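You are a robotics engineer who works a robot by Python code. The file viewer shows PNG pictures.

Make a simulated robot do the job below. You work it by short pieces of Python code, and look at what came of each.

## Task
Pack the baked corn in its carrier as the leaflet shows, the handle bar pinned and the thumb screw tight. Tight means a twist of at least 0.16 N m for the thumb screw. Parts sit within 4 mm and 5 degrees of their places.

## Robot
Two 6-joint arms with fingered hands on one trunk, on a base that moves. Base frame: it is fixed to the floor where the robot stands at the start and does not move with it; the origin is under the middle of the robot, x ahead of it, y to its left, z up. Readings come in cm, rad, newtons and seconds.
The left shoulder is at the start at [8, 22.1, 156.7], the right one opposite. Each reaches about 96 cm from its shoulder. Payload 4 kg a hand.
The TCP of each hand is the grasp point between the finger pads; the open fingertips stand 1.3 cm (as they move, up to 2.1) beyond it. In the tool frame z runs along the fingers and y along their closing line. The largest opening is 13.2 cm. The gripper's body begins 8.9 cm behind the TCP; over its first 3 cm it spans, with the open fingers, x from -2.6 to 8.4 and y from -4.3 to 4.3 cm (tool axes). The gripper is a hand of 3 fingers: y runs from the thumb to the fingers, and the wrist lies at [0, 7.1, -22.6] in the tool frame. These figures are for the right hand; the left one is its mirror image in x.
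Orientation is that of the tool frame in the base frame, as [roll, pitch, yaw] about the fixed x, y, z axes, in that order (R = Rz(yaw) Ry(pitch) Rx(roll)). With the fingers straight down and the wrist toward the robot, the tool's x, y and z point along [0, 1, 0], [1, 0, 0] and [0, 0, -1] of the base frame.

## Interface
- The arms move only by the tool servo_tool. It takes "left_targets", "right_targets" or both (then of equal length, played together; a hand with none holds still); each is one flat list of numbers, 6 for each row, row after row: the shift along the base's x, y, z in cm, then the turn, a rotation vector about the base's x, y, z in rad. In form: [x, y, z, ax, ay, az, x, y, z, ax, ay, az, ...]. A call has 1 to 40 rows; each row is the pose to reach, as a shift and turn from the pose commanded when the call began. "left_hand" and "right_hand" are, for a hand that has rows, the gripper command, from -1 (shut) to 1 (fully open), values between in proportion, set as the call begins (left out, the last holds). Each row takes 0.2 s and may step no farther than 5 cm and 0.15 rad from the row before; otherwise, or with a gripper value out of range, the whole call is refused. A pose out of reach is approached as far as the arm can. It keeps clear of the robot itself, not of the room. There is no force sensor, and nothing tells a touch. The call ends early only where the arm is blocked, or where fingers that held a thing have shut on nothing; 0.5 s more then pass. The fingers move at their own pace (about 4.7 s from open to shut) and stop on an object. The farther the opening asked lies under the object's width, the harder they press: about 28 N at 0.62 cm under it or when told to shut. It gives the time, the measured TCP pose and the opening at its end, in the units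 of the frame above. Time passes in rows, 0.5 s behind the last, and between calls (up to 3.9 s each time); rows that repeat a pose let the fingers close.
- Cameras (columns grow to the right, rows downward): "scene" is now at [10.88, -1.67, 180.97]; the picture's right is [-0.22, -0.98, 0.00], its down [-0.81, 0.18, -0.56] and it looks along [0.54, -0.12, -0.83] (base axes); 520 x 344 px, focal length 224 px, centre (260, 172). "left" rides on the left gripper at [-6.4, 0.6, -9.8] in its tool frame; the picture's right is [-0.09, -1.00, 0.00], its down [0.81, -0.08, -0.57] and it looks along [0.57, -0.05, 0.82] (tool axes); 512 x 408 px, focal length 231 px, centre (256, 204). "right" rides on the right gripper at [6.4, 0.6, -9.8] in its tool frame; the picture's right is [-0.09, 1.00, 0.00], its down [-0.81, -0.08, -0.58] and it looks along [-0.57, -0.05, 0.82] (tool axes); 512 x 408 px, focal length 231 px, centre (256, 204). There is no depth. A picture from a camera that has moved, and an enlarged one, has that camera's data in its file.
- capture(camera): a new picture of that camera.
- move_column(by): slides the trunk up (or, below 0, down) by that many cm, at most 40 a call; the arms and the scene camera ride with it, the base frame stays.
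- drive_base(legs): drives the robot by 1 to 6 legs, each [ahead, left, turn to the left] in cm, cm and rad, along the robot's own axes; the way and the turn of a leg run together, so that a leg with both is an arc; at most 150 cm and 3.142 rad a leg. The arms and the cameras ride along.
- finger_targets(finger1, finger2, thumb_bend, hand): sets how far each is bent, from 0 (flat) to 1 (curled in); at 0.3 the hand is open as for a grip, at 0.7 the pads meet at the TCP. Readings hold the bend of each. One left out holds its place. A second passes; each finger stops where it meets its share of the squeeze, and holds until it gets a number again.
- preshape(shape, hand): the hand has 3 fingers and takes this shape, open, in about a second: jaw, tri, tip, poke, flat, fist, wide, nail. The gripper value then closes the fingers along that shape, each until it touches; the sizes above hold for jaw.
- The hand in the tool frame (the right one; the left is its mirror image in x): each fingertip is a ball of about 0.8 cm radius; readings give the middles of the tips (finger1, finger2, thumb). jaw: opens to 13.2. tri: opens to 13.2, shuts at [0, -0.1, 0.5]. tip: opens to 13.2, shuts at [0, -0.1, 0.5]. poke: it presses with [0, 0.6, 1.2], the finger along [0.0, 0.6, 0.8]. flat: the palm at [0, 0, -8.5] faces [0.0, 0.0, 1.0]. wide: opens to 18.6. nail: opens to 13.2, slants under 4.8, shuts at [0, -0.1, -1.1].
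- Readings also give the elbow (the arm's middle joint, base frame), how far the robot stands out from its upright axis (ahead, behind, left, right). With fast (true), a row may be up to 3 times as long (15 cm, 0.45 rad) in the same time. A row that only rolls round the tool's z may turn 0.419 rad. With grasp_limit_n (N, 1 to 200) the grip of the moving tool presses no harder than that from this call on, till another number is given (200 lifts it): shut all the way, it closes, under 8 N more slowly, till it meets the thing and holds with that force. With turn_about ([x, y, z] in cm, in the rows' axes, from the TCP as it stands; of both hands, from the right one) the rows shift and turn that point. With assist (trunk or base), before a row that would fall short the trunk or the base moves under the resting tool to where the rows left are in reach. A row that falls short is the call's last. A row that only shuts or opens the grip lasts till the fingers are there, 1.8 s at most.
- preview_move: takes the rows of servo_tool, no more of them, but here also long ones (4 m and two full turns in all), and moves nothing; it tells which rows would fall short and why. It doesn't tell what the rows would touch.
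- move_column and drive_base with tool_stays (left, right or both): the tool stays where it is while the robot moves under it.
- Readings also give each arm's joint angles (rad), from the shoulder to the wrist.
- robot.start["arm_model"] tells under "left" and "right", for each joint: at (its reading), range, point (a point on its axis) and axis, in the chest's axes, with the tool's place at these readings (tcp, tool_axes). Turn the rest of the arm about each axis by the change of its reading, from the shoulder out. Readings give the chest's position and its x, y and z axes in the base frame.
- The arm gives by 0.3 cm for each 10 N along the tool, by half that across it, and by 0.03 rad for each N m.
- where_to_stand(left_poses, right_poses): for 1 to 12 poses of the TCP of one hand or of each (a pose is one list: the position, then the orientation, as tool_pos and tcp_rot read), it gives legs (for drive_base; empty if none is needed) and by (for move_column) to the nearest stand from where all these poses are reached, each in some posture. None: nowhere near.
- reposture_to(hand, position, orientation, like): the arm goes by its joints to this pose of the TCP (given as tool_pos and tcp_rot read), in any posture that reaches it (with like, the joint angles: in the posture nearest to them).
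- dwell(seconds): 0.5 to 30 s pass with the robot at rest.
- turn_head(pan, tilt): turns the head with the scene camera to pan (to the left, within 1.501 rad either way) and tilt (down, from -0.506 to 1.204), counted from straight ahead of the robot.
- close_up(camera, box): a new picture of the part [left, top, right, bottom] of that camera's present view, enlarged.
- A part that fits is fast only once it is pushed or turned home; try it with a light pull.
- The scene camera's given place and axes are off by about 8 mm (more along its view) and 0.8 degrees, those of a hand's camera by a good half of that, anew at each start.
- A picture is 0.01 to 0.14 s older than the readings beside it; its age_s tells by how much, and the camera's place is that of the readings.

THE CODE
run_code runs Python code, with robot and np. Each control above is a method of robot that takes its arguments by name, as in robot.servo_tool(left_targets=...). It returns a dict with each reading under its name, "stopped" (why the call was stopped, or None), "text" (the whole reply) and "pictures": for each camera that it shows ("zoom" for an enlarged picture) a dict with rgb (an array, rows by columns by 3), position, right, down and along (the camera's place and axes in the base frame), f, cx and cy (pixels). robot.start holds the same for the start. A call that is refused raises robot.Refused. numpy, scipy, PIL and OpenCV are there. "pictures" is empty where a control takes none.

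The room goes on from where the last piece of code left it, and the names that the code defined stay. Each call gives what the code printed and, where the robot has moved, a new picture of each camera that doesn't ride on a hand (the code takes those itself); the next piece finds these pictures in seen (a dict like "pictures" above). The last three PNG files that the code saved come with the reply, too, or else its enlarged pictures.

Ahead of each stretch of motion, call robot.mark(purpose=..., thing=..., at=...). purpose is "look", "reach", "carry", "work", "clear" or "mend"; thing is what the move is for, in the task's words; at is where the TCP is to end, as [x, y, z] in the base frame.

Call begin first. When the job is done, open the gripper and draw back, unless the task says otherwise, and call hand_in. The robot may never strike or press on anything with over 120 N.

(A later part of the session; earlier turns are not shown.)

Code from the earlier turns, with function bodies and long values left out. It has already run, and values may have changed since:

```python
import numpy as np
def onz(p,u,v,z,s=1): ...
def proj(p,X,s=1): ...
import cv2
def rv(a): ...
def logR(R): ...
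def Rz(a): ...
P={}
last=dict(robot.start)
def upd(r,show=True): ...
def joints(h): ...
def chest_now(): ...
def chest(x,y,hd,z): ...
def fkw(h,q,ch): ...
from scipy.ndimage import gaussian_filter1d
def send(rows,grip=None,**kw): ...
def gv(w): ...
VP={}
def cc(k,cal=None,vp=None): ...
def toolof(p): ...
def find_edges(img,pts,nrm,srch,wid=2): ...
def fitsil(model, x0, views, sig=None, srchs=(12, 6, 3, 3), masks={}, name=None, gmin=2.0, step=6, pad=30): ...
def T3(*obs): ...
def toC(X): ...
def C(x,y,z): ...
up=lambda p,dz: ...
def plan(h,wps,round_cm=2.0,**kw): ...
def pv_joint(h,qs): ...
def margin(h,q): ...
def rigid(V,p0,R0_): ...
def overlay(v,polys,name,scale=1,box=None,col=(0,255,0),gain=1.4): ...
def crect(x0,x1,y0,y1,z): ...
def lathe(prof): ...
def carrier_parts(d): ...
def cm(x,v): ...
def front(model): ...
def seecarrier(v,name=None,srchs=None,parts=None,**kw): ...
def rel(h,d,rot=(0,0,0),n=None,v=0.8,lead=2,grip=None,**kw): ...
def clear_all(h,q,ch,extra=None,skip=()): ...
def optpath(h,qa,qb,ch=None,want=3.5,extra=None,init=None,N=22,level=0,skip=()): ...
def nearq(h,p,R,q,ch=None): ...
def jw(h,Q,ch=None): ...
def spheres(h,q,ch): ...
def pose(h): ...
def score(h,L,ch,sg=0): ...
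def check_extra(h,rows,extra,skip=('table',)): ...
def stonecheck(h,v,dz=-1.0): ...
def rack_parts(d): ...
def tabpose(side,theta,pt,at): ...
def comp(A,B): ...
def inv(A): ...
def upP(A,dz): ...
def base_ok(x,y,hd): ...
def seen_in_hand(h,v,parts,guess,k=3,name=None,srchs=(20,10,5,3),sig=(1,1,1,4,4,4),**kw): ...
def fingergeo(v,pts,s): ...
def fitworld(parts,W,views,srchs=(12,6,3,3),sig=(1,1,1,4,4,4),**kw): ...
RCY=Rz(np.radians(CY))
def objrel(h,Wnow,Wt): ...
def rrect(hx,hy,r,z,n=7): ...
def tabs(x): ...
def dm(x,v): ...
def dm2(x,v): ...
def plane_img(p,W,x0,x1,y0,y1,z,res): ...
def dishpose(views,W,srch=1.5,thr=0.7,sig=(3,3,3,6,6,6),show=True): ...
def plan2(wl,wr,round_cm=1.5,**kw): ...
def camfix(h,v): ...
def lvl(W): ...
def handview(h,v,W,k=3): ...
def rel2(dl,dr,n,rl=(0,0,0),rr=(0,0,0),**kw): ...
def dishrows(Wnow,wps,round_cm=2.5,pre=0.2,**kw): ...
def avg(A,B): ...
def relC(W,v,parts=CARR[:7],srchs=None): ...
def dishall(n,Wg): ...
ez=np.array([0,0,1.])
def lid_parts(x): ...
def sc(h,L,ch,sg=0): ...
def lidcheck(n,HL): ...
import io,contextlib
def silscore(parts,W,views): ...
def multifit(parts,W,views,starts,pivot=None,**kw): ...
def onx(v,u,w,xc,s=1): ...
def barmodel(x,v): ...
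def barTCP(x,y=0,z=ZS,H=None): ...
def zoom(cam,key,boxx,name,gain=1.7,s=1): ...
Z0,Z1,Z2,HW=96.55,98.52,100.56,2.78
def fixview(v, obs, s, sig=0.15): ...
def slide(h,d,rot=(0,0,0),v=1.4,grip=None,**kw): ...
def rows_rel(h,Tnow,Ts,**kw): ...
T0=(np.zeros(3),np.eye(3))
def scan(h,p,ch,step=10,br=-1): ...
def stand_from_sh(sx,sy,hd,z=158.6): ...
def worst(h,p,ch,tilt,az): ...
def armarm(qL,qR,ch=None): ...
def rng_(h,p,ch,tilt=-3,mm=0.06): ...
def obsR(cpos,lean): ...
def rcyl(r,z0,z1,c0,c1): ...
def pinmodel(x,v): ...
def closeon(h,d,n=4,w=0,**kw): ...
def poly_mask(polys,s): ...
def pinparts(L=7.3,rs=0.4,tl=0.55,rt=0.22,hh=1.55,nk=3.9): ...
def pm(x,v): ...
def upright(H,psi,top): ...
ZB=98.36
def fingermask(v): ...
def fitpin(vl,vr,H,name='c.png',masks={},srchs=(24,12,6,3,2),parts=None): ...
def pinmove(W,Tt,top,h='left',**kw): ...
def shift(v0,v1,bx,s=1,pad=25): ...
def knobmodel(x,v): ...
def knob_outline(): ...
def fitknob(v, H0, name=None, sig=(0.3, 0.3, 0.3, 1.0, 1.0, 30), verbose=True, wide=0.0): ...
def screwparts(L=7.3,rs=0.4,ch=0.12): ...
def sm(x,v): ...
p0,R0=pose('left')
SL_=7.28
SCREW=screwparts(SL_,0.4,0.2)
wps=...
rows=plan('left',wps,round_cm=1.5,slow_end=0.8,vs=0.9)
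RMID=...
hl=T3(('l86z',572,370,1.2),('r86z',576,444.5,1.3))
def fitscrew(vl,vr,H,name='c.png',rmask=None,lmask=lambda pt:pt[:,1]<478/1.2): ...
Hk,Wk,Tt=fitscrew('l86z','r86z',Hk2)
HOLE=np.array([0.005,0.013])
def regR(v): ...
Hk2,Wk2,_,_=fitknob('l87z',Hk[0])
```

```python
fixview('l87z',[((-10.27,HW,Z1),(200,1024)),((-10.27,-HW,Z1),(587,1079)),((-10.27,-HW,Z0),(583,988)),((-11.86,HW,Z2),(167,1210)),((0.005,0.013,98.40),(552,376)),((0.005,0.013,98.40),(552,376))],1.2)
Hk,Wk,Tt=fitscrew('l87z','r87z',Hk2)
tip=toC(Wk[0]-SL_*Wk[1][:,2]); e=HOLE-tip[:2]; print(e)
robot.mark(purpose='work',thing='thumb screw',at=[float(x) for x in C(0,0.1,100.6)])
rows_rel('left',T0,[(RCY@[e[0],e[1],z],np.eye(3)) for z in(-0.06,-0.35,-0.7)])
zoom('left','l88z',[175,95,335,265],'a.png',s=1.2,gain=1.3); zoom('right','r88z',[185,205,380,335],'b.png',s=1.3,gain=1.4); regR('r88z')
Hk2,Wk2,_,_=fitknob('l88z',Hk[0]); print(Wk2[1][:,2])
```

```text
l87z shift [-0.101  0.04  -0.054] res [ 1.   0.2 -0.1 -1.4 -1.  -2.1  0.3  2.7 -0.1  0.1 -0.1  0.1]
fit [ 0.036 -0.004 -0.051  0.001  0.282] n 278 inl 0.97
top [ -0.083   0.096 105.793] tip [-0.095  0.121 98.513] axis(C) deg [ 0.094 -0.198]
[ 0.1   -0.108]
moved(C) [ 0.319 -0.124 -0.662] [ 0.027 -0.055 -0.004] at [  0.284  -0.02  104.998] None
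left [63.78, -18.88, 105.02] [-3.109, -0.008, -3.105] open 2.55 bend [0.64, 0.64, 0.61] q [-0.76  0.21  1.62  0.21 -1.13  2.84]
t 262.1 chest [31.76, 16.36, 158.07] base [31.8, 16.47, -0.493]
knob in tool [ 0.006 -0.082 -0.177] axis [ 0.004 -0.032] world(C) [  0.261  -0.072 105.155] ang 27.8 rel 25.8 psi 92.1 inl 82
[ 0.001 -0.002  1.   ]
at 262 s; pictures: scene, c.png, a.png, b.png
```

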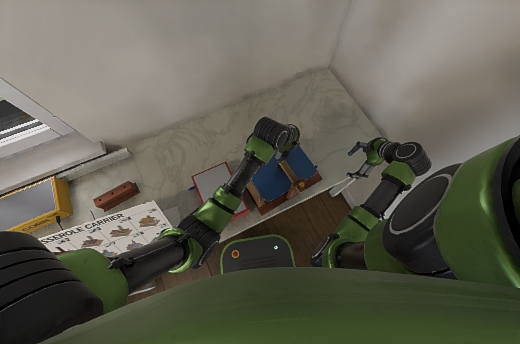

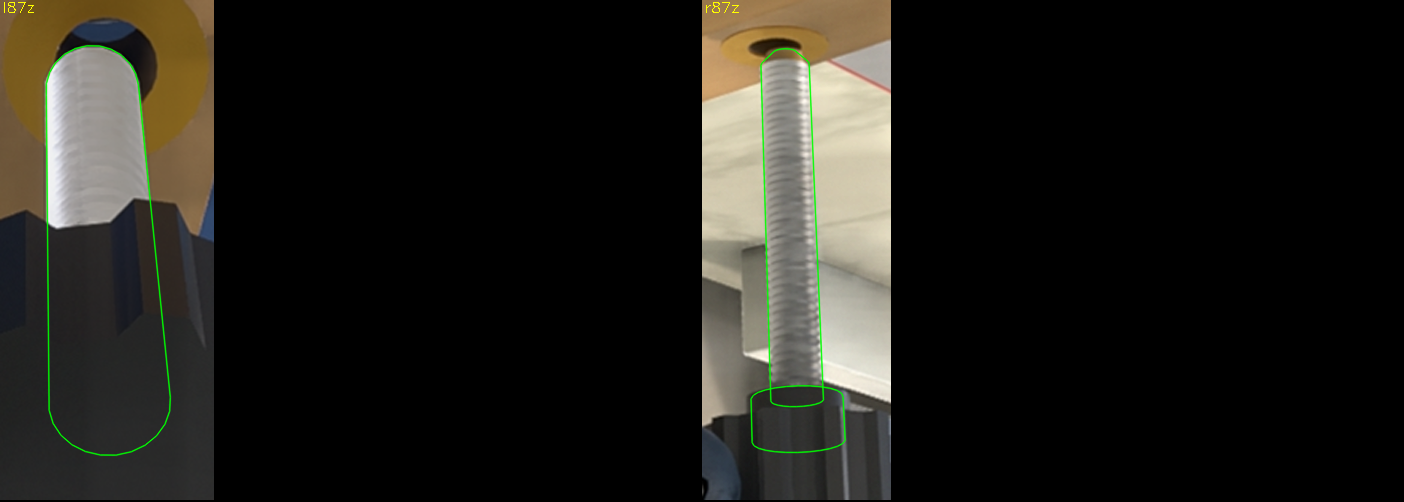

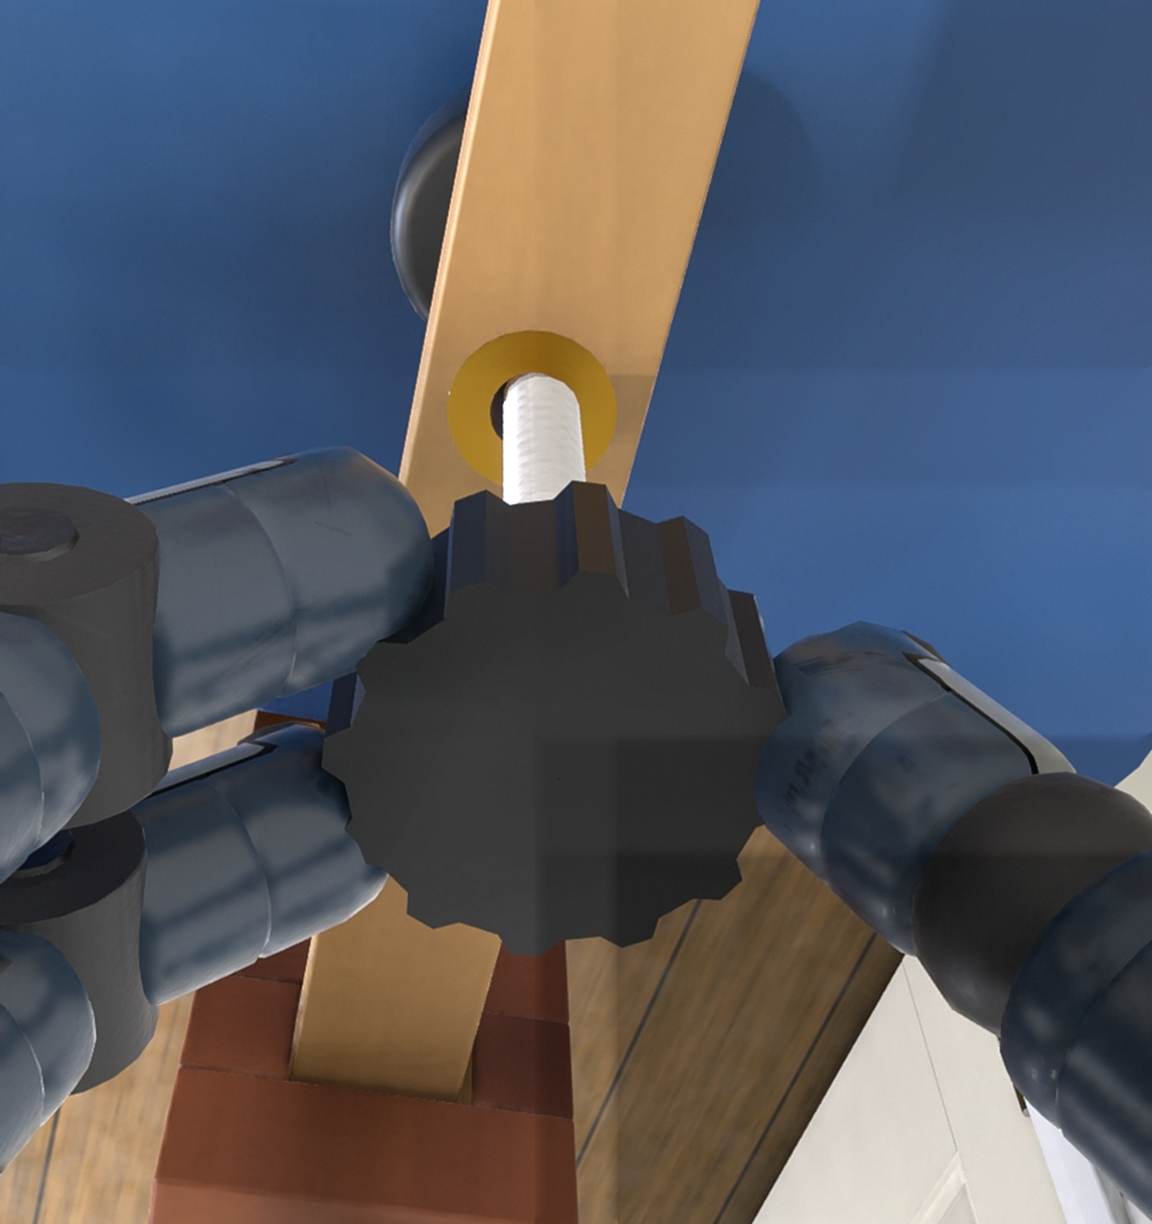

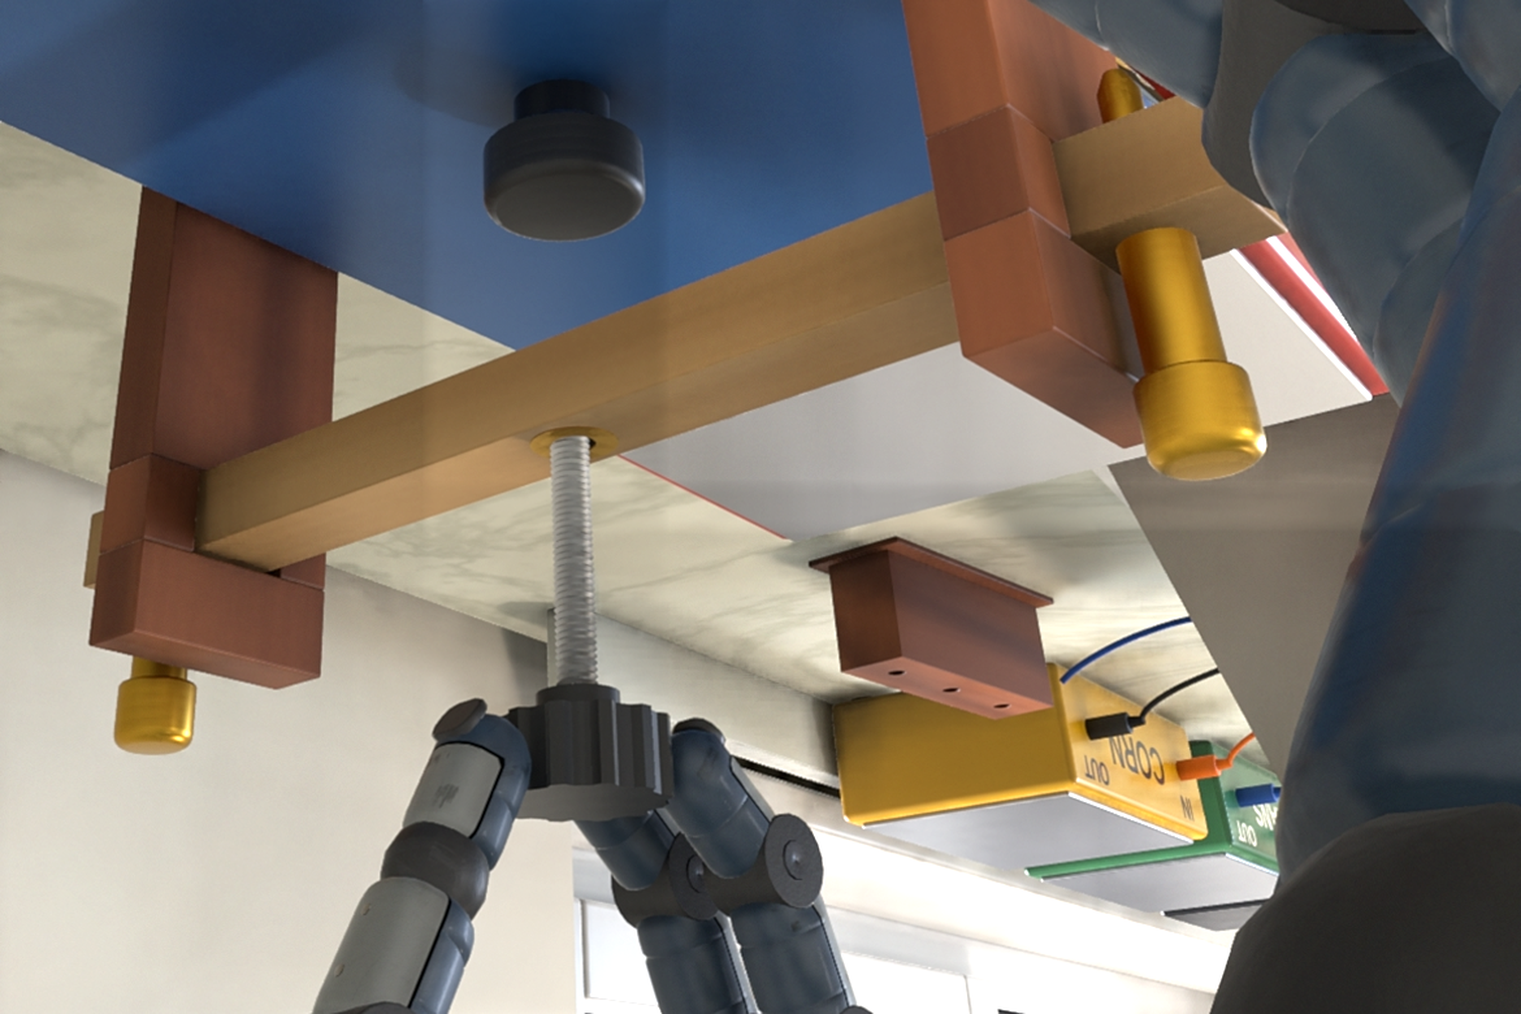

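```python
NV=[88]
def look(save_=True):
    NV[0]+=1; vl,vr='l%dz'%NV[0],'r%dz'%NV[0]
    zoom('left',vl,[175,95,335,265],'a.png',s=1.0,gain=1.4); zoom('right',vr,[185,205,380,335],'b.png',s=1.3,gain=1.4); regR(vr)
    global Hk2; Hk2,W,ang,rl=fitknob(vl,Hk2[0]); return vl,vr,W,ang,rl
for dz,dxy in [(1.3,(-0.05,0.05)),(1.9,(0,0))]:
    z0=pose('left')[0][2]; k0=Hk2[0][2]
    rel('left',RCY@[*dxy,-dz],v=0.6,lead=1); look()
    lag=dz-(z0-pose('left')[0][2])+(k0-Hk2[0][2]); print('lag',lag)
    if lag>0.2: break
```

```text
moved [-0.229 -0.044 -1.304] [-0.033  0.05  -0.013]
left [63.56, -18.95, 103.71] [-3.109, -0.008, -3.105] open 2.55 bend [0.64, 0.64, 0.61] q [-0.76  0.2   1.6   0.22 -1.1   2.83]
t 263.0 chest [31.76, 16.36, 158.07] base [31.8, 16.47, -0.493]
knob in tool [ 0.005 -0.078 -0.177] axis [ 0.003 -0.029] world(C) [  0.027  -0.111 103.858] ang 27.8 rel 25.8 psi 92.0 inl 86
lag -0.003803171904291913
moved [ 0.102  0.022 -1.939] [0.021 0.017 0.011]
left [63.66, -18.86, 101.74] [-3.109, -0.008, -3.105] open 2.55 bend [0.64, 0.64, 0.61] q [-0.76  0.2   1.55  0.22 -1.04  2.82]
t 264.2 chest [31.76, 16.34, 158.07] base [31.8, 16.47, -0.493]
knob in tool [ 0.004 -0.078 -0.178] axis [ 0.003 -0.028] world(C) [  0.137  -0.145 101.951] ang 27.9 rel 25.8 psi 92.1 inl 85
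lag -0.03760307310179778
at 264 s; pictures: scene, a.png, b.png
```

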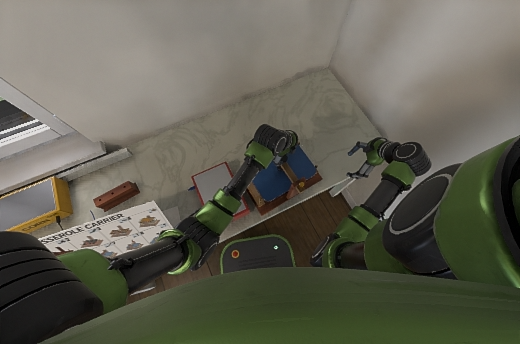

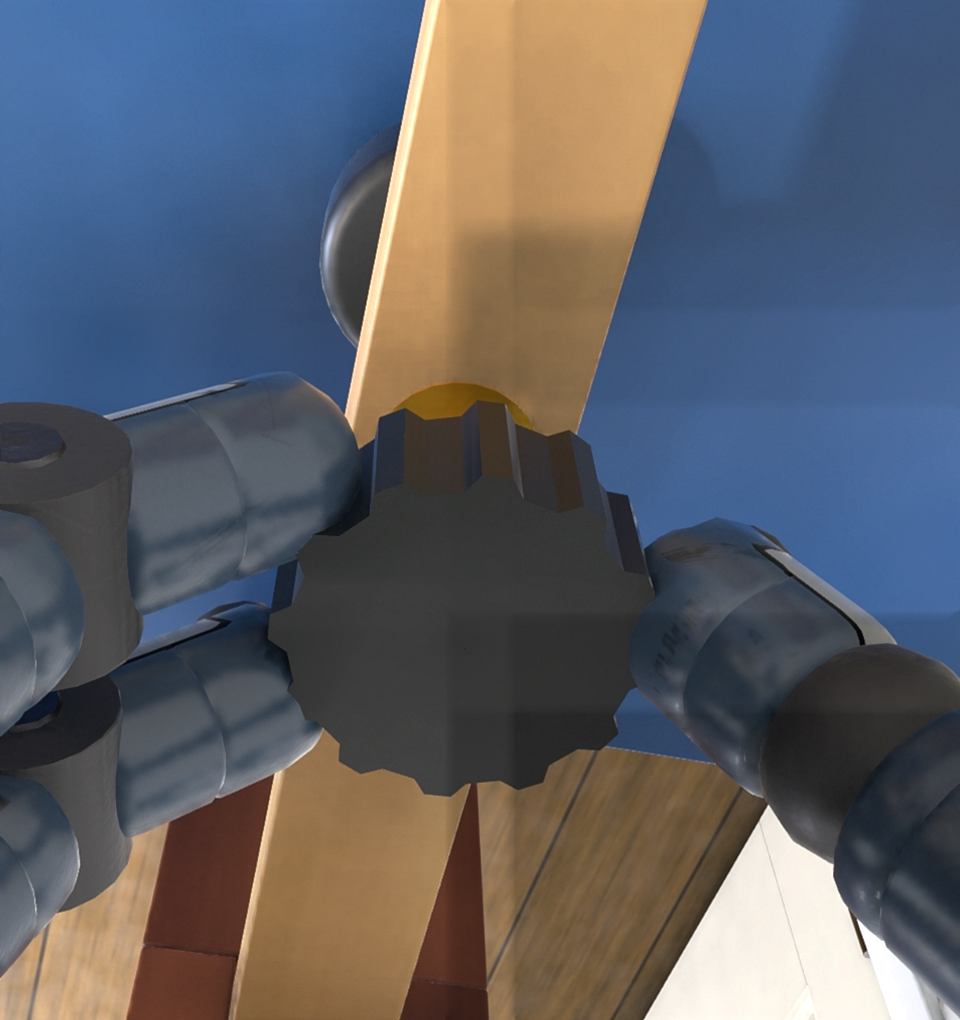

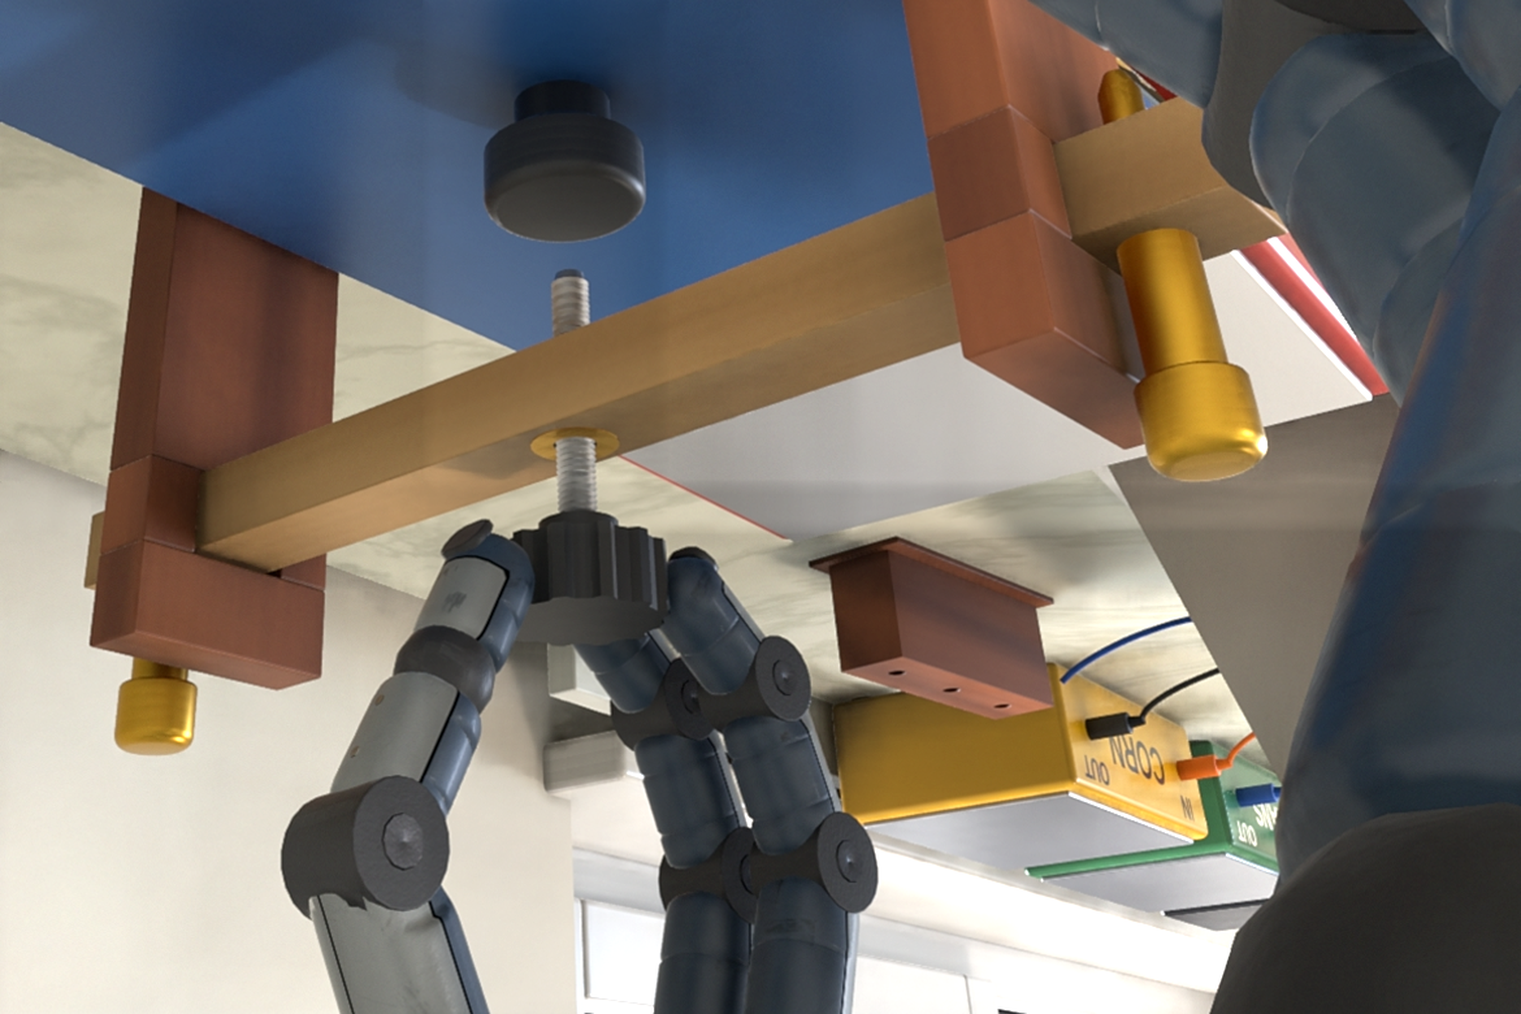

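```python
def tipz(vr,verbose=True):
    # end of the bright thread along the screw's axis, and hub's lower edge
    c_=cc(vr); img=cv2.cvtColor(P[vr]['rgb'],cv2.COLOR_RGB2GRAY).astype(np.float32); tow=c_['position']-C(0,0,96); tow[2]=0; tow/=np.linalg.norm(tow); sd=np.cross(ez,tow)
    def prof(zs,r):
        pr=0
        for o in np.linspace(-0.15,0.15,7):
            uv=(proj(c_,np.array([C(0,0,z)+r*tow+o*sd for z in zs]))-0.5).astype(np.float32); pr=pr+cv2.remap(img,uv[None,:,0],uv[None,:,1],cv2.INTER_LINEAR)[0]
        return gaussian_filter1d(pr/7,6,order=1)
    zs=np.arange(92.8,95.4,0.005); a=zs[prof(zs,0.4).argmax()]
    z2=np.arange(98.3,100.5,0.005); b=z2[prof(z2,0.8).argmin()]
    uv=proj(c_,np.array([C(x,-1.19,96.57) for x in(-8,-6,6,8)])); off,_=find_edges(P[vr]['rgb'],uv,np.tile([0,1.],(4,1)),12); sc_=proj(c_,np.array([C(x,-1.19,97.57) for x in(-8,-6,6,8)]))[:,1]-uv[:,1]
    if verbose: print('thread end z %.3f hub z %.3f'%(a,b),'bar lift',np.round(off/sc_,2))
    return a
tipz('r90z')
for dz in (0.7,0.45,0.3):
    z0=tipz('r%dz'%NV[0],False)
    rel('left',RCY@[0,0.02,-dz],v=0.35,lead=1); look(); z1=tipz('r%dz'%NV[0]); lag=dz-(z0-z1); print('lag',lag)
    if lag>0.08: break
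```

```text
thread end z 94.845 hub z 100.025 bar lift [ 0.05  0.04  0.   -0.  ]
moved [-0.194  0.05  -0.7  ] [-0.04  -0.006 -0.019]
left [63.48, -18.75, 101.09] [-3.109, -0.008, -3.105] open 2.55 bend [0.64, 0.64, 0.61] q [-0.76  0.2   1.53  0.22 -1.02  2.82]
t 265.2 chest [31.76, 16.36, 158.07] base [31.8, 16.47, -0.493]
knob in tool [ 0.002 -0.078 -0.18 ] axis [ 0.003 -0.029] world(C) [ -0.068  -0.175 101.204] ang 27.8 rel 25.8 psi 92.0 inl 85
thread end z 94.135 hub z 99.325 bar lift [ 0.05  0.04 -0.   -0.01]
lag -0.009999999999354303
moved [ 0.113  0.118 -0.446] [ 0.044  0.042 -0.004]
left [63.52, -18.77, 100.58] [-3.109, -0.008, -3.105] open 2.55 bend [0.64, 0.64, 0.61] q [-0.76  0.2   1.52  0.22 -1.01  2.81]
t 266.1 chest [31.75, 16.35, 158.08] base [31.8, 16.47, -0.493]
knob in tool [-0.004 -0.068 -0.221] axis [ 0.01  -0.031] world(C) [  0.095   0.11  100.861] ang 27.9 rel 25.9 psi 92.0 inl 84
thread end z 93.785 hub z 98.970 bar lift [0.05 0.04 0.04 0.04]
lag 0.10000000000031833
at 266 s; pictures: scene, a.png, b.png
```

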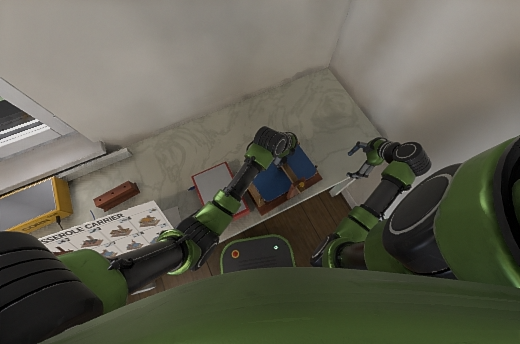

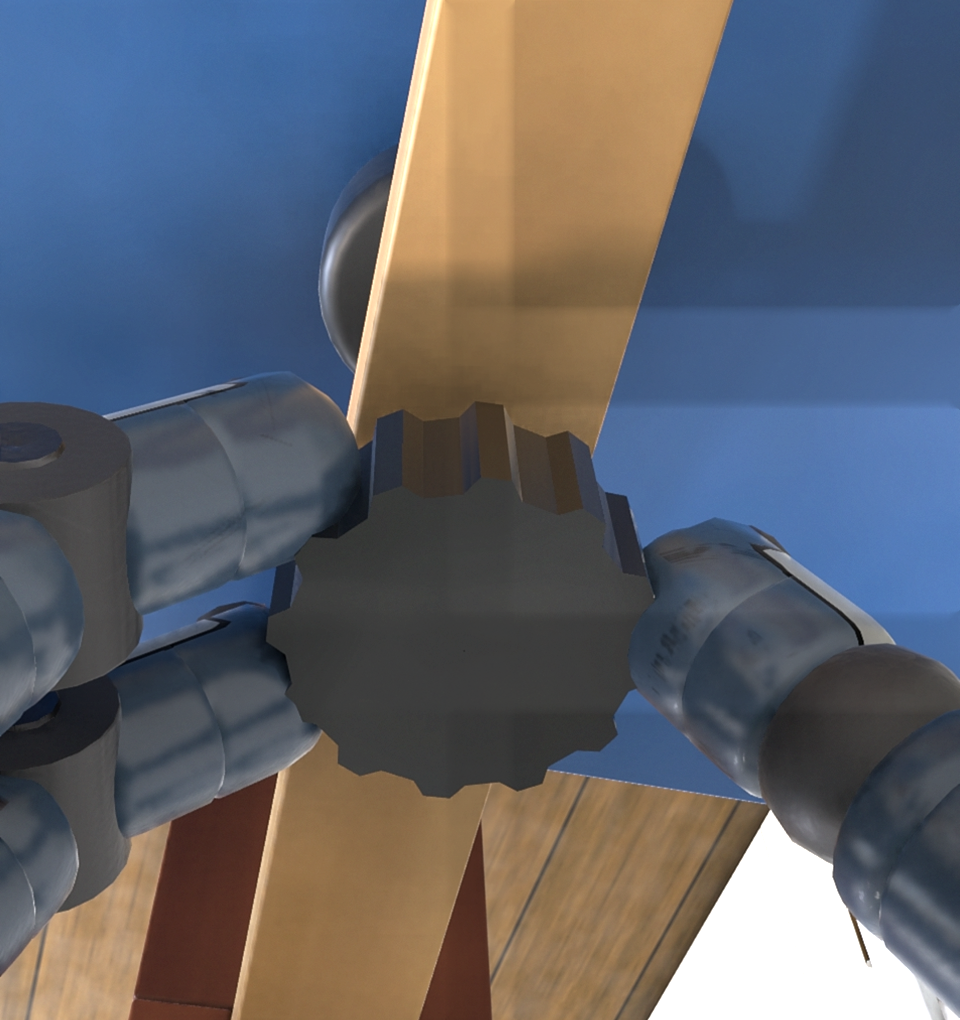

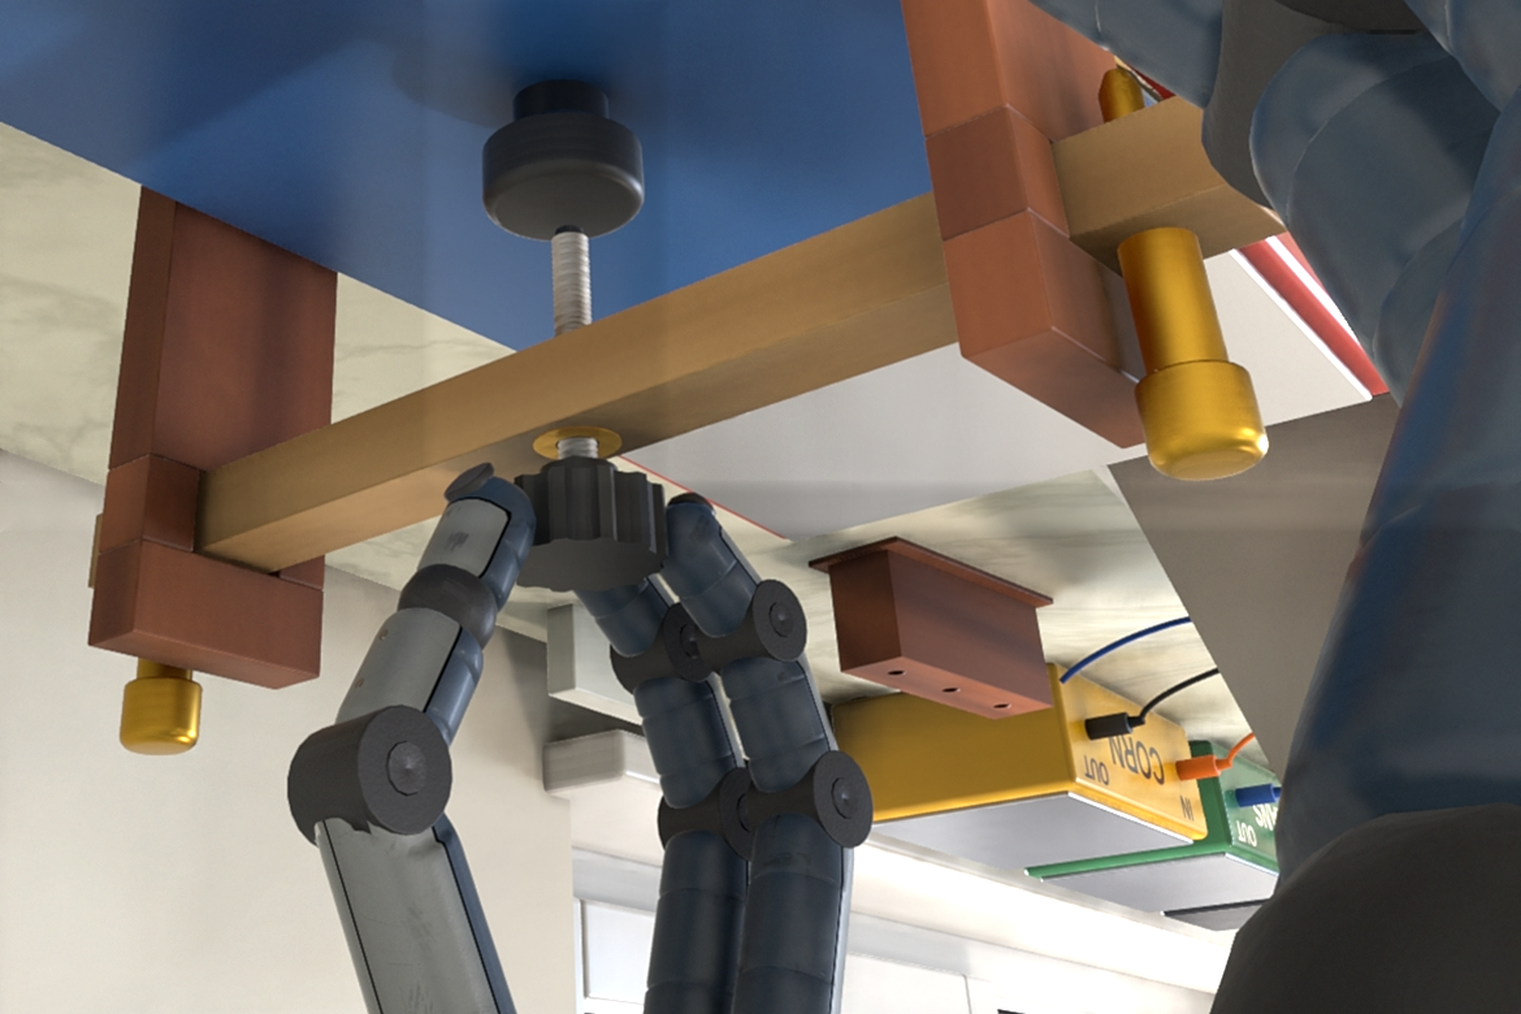

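```python
def psi_now(h='left'): R=pose(h)[1]; return np.degrees(np.arctan2(R[1,1],R[0,1]))
def turn(deg,dz=0,rate=0.148,ctr=None,w=None,dxy=(0,0),tilt=None,hold=0,**kw):
    p,R=pose('left'); c=R@(Hk2[0] if ctr is None else ctr); a=np.radians(deg); n=int(np.ceil(abs(a)/rate)); tg=[0.]*6*hold
    for t in np.arange(1,n+1)/n:
        dR=Rz(a*t) if tilt is None else rv(np.array(tilt)*t)@Rz(a*t)
        tg+=[float(x) for x in np.r_[c-dR@c+np.r_[dxy,dz]*t,logR(dR)]]
    if w is not None: kw['left_hand']=float(max(-1,gv(w)))
    s0=psi_now(); r=upd(robot.servo_tool(left_targets=tg,**kw)); print('turned %.2f of %.2f'%(psi_now()-s0,deg),'at',toC(pose('left')[0]),'open',last['left_opening'],'q',np.round(joints('left'),2),'t',last['time_s'],r.get('stopped')); return r
print(rng_('left',C(0,0,100.6),chest_now(),tilt=2,mm=0.03))
turn(-105,dz=-0.02)
look(); tipz('r%dz'%NV[0])
```

```text
(-18, 99)
turned -104.93 of -105.00 at [  0.081  -0.101 100.657] open 2.61 q [-0.69  0.56  0.98  0.62 -1.94  1.06] t 269.2 None
knob in tool [-0.026 -0.114 -0.232] axis [ 0.01  -0.031] world(C) [ -0.035  -0.13  100.86 ] ang 13.6 rel 26.5 psi -12.9 inl 91
thread end z 93.780 hub z 98.960 bar lift [0.06 0.06 0.06 0.05]
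at 269 s; pictures: scene, a.png, b.png
```

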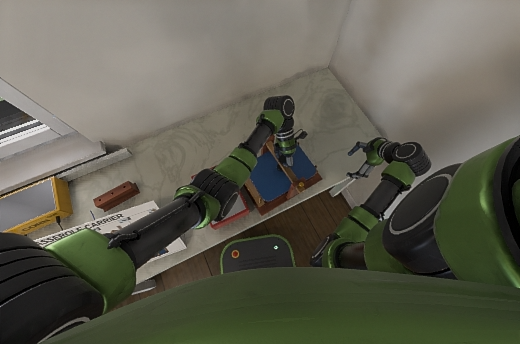

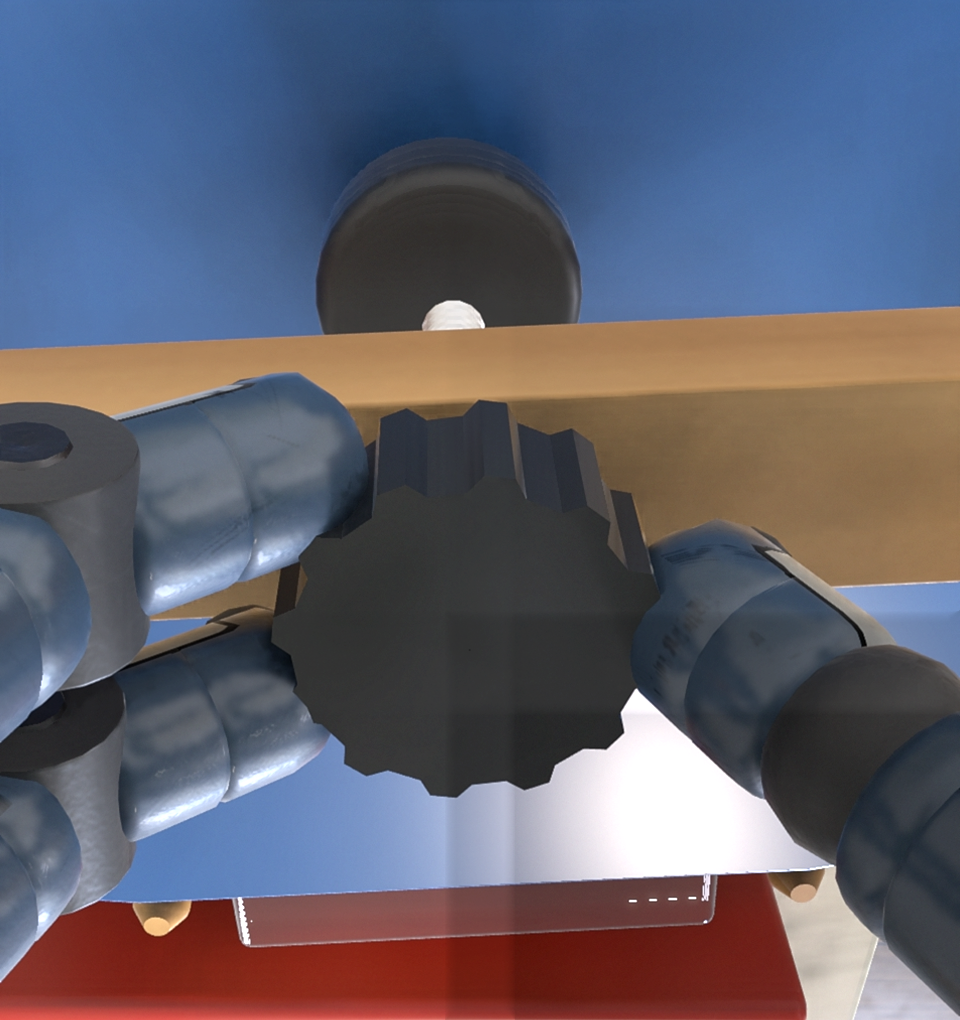

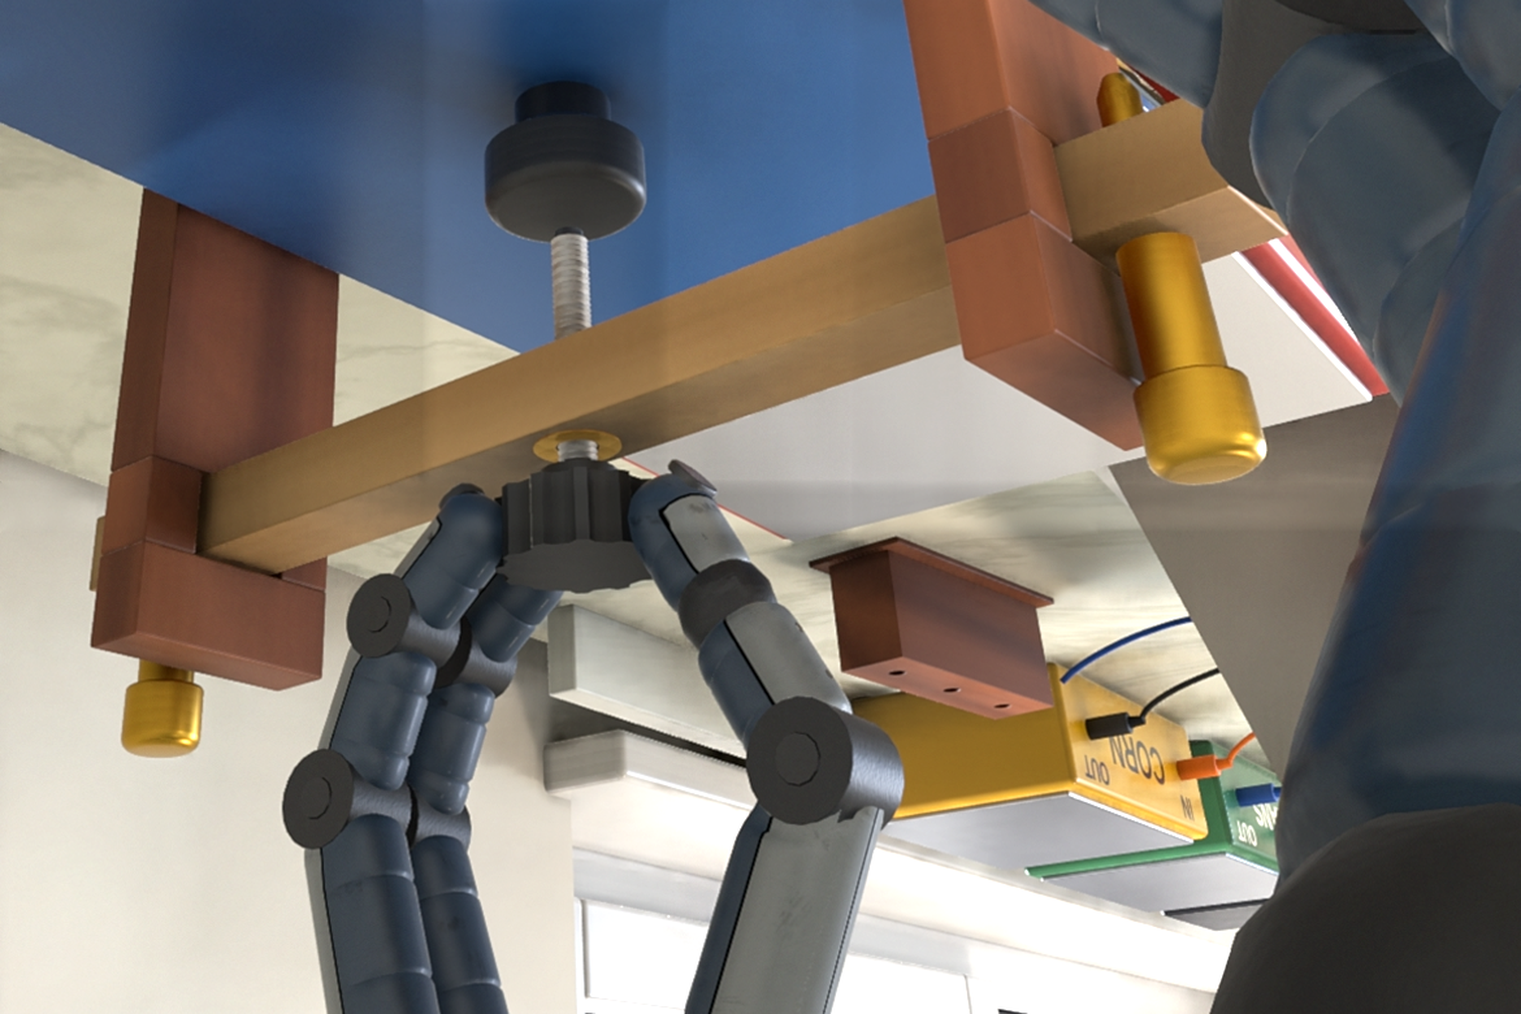

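```python
def adv(v,ref='r92z'):
    t=shift(ref,v,(548,222,594,244),1.3); i1=shift(ref,v,(528,422,556,452),1.3,pad=12); i2=shift(ref,v,(602,422,628,450),1.3,pad=12); i=(i1+i2)/2; k=shift(ref,v,(478,75,650,190),1.3)
    print('tip',t,'insert',i,'lidknob',k,'advance %.3f'%(-(t[1]-k[1])/32.5+(i[1]-k[1])/38.5))
print(proj(cc('r92z'),np.array([C(0,0,z) for z in(93.3,94.3,98,99)])))
adv('r93z')
ch=chest_now(); sh0=fkw('left',joints('left'),ch)[2][1]; print(sh0,np.linalg.norm((sh0-C(0,0,0))[:2]))
for zc in(158.1,158.75):
 for z in (100.6,100.1):
  print('z',z,zc)
  for dist in (54,55,55.5,56,56.5,57,58):
    sh=np.array([63.47,-18.81])+dist*np.array([np.cos(np.radians(105)),np.sin(np.radians(105))]); ch=chest(*stand_from_sh(*sh,-28,zc))
    print(dist,np.linalg.norm((fkw('left',joints('left'),ch)[2][1]-C(0,0,0))[:2]).round(2),[worst('left',C(0,0,z),ch,t,-75) for t in(-8,-5,-3,-1.5,0,2)])
```

```text
[[435.702 170.145]
 [436.872 201.678]
 [441.518 326.884]
 [442.867 363.237]]
tip [-0.648  1.204  0.985] insert [0.323 3.038 0.933] lidknob [1.213 1.383 0.978] advance 0.049
[ 48.887  32.061 158.203] 52.91591887654141
z 100.6 158.1
54 54.21 ['-0.08/0.94', '-0.09/0.84', '-0.09/0.77', '-0.08/0.70', '-0.07/0.63', '-0.04/0.50']
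55 55.21 ['-0.05/0.87', '-0.05/0.76', '-0.04/0.67', '-0.03/0.59', '-0.00/0.48', '   --     ']
55.5 55.71 ['-0.03/0.83', '-0.03/0.71', '-0.02/0.61', ' 0.00/0.52', ' 0.04/0.37', '   --     ']
56 56.21 ['-0.02/0.79', '-0.01/0.66', ' 0.01/0.55', ' 0.05/0.42', '   --     ', '   --     ']
56.5 56.71 [' 0.00/0.74', ' 0.02/0.60', ' 0.05/0.46', '   --     ', '   --     ', '   --     ']
57 57.21 [' 0.02/0.70', ' 0.05/0.53', ' 0.10/0.33', '   --     ', '   --     ', '   --     ']
58 58.21 [' 0.08/0.58', ' 0.15/0.28', '   --     ', '   --     ', '   --     ', '   --     ']
z 100.1 158.1
54 54.21 ['-0.06/0.92', '-0.07/0.82', '-0.07/0.74', '-0.06/0.67', '-0.05/0.59', '-0.01/0.44']
55 55.21 ['-0.03/0.85', '-0.03/0.73', '-0.02/0.64', '-0.00/0.55', ' 0.03/0.43', '   --     ']
55.5 55.71 ['-0.02/0.81', '-0.01/0.68', ' 0.01/0.58', ' 0.04/0.47', '   --     ', '   --     ']
56 56.21 [' 0.00/0.76', ' 0.02/0.63', ' 0.04/0.50', ' 0.08/0.34', '   --     ', '   --     ']
56.5 56.71 [' 0.02/0.72', ' 0.05/0.56', ' 0.09/0.40', '   --     ', '   --     ', '   --     ']
57 57.21 [' 0.05/0.67', ' 0.08/0.49', '   --     ', '   --     ', '   --     ', '   --     ']
58 58.21 [' 0.10/0.54', '   --     ', '   --     ', '   --     ', '   --     ', '   --     ']
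z 100.6 158.75
54 54.21 ['-0.06/0.91', '-0.06/0.81', '-0.06/0.73', '-0.05/0.66', '-0.04/0.58', ' 0.00/0.42']
55 55.21 ['-0.03/0.84', '-0.03/0.72', '-0.01/0.63', ' 0.00/0.54', ' 0.04/0.41', '   --     ']
55.5 55.71 ['-0.01/0.80', '-0.00/0.67', ' 0.02/0.56', ' 0.05/0.45', '   --     ', '   --     ']
56 56.21 [' 0.01/0.76', ' 0.02/0.62', ' 0.05/0.49', ' 0.09/0.31', '   --     ', '   --     ']
56.5 56.71 [' 0.03/0.71', ' 0.05/0.55', ' 0.10/0.38', '   --     ', '   --     ', '   --     ']
57 57.21 [' 0.05/0.66', ' 0.09/0.47', '   --     ', '   --     ', '   --     ', '   --     ']
58 58.21 [' 0.11/0.53', '   --     ', '   --     ', '   --     ', '   --     ', '   --     ']
z 100.1 158.75
54 54.21 ['-0.04/0.89', '-0.05/0.79', '-0.04/0.70', '-0.03/0.63', '-0.01/0.54', ' 0.03/0.34']
55 55.21 ['-0.01/0.82', '-0.00/0.69', ' 0.01/0.59', ' 0.04/0.49', ' 0.07/0.32', '   --     ']
55.5 55.71 [' 0.01/0.77', ' 0.02/0.64', ' 0.04/0.52', ' 0.08/0.38', '   --     ', '   --     ']
56 56.21 [' 0.03/0.73', ' 0.05/0.58', ' 0.09/0.43', '   --     ', '   --     ', '   --     ']
56.5 56.71 [' 0.05/0.68', ' 0.08/0.51', ' 0.13/0.22', '   --     ', '   --     ', '   --     ']
57 57.21 [' 0.08/0.62', ' 0.13/0.41', '   --     ', '   --     ', '   --     ', '   --     ']
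58 58.21 [' 0.14/0.48', '   --     ', '   --     ', '   --     ', '   --     ', '   --     ']
at 269 s; pictures: none, as the robot has not moved
```

```python
PS0,PS1=97.0,-17.0
def back(dxy_tool=(0,0),dz=0.0,level=False,to=None):
    p,R=pose('left'); a=np.radians((to or PS0)-psi_now()); d=R@np.r_[dxy_tool,0]; d[2]=dz
    L=np.eye(3)
    if level: c=np.cross(R[:,2],-ez); L=rv(c)
    ax=-(L@R)[:,2]; n=int(np.ceil((a-0.12-0.15)/0.36)); angs=[0.12]+list(0.12+(a-0.27)*np.arange(1,n+1)/n)+[a]
    tg=[0.]*6+[float(x) for t in angs for x in np.r_[d,logR(Rz(t)@L)]]
    r=upd(robot.servo_tool(left_targets=tg,left_hand=float(gv(3.8)))); print('back to %.1f'%psi_now(),toC(pose('left')[0]),pose('left')[1][:2,2],'open',last['left_opening'],'q',np.round(joints('left'),2),'t',last['time_s'],r.get('stopped'))
def stroke(deg=None,rate=0.24,**kw):
    s0=psi_now(); a=np.radians(PS1-s0 if deg is None else deg); n=int(np.ceil(abs(a)/rate))+1; w=np.ones(n); w[0]=w[-1]=0.5; s=np.cumsum(w)/w.sum()
    tg=[0.]*6+[float(x) for t in s for x in (0,0,0,0,0,a*t)]
    r=upd(robot.servo_tool(left_targets=tg,left_hand=-1.0,**kw)); print('stroke %.2f of %.2f'%(psi_now()-s0,np.degrees(a)),toC(pose('left')[0]),'open',last['left_opening'],'q',np.round(joints('left'),2),'t',last['time_s'],r.get('stopped'))
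back((-0.02,-0.09),0.05,level=True); vl,vr,*_=look(); tipz(vr); adv(vr)
```

```text
back to 97.0 [  0.069  -0.042 100.673] [-0.003  0.001] open 3.87 q [-0.78  0.21  1.5   0.13 -1.03  2.94] t 272.2 None
knob in tool [-0.09   0.009 -0.188] axis [0.003 0.001] world(C) [  0.152  -0.017 100.813] ang 13.4 rel 6.4 psi 97.0 inl 94
thread end z 93.785 hub z 98.960 bar lift [0.05 0.05 0.05 0.05]
tip [-0.677  0.39   0.986] insert [-0.545  1.74   0.964] lidknob [1.169 0.435 0.996] advance 0.035
at 272 s; pictures: scene, a.png, b.png
```

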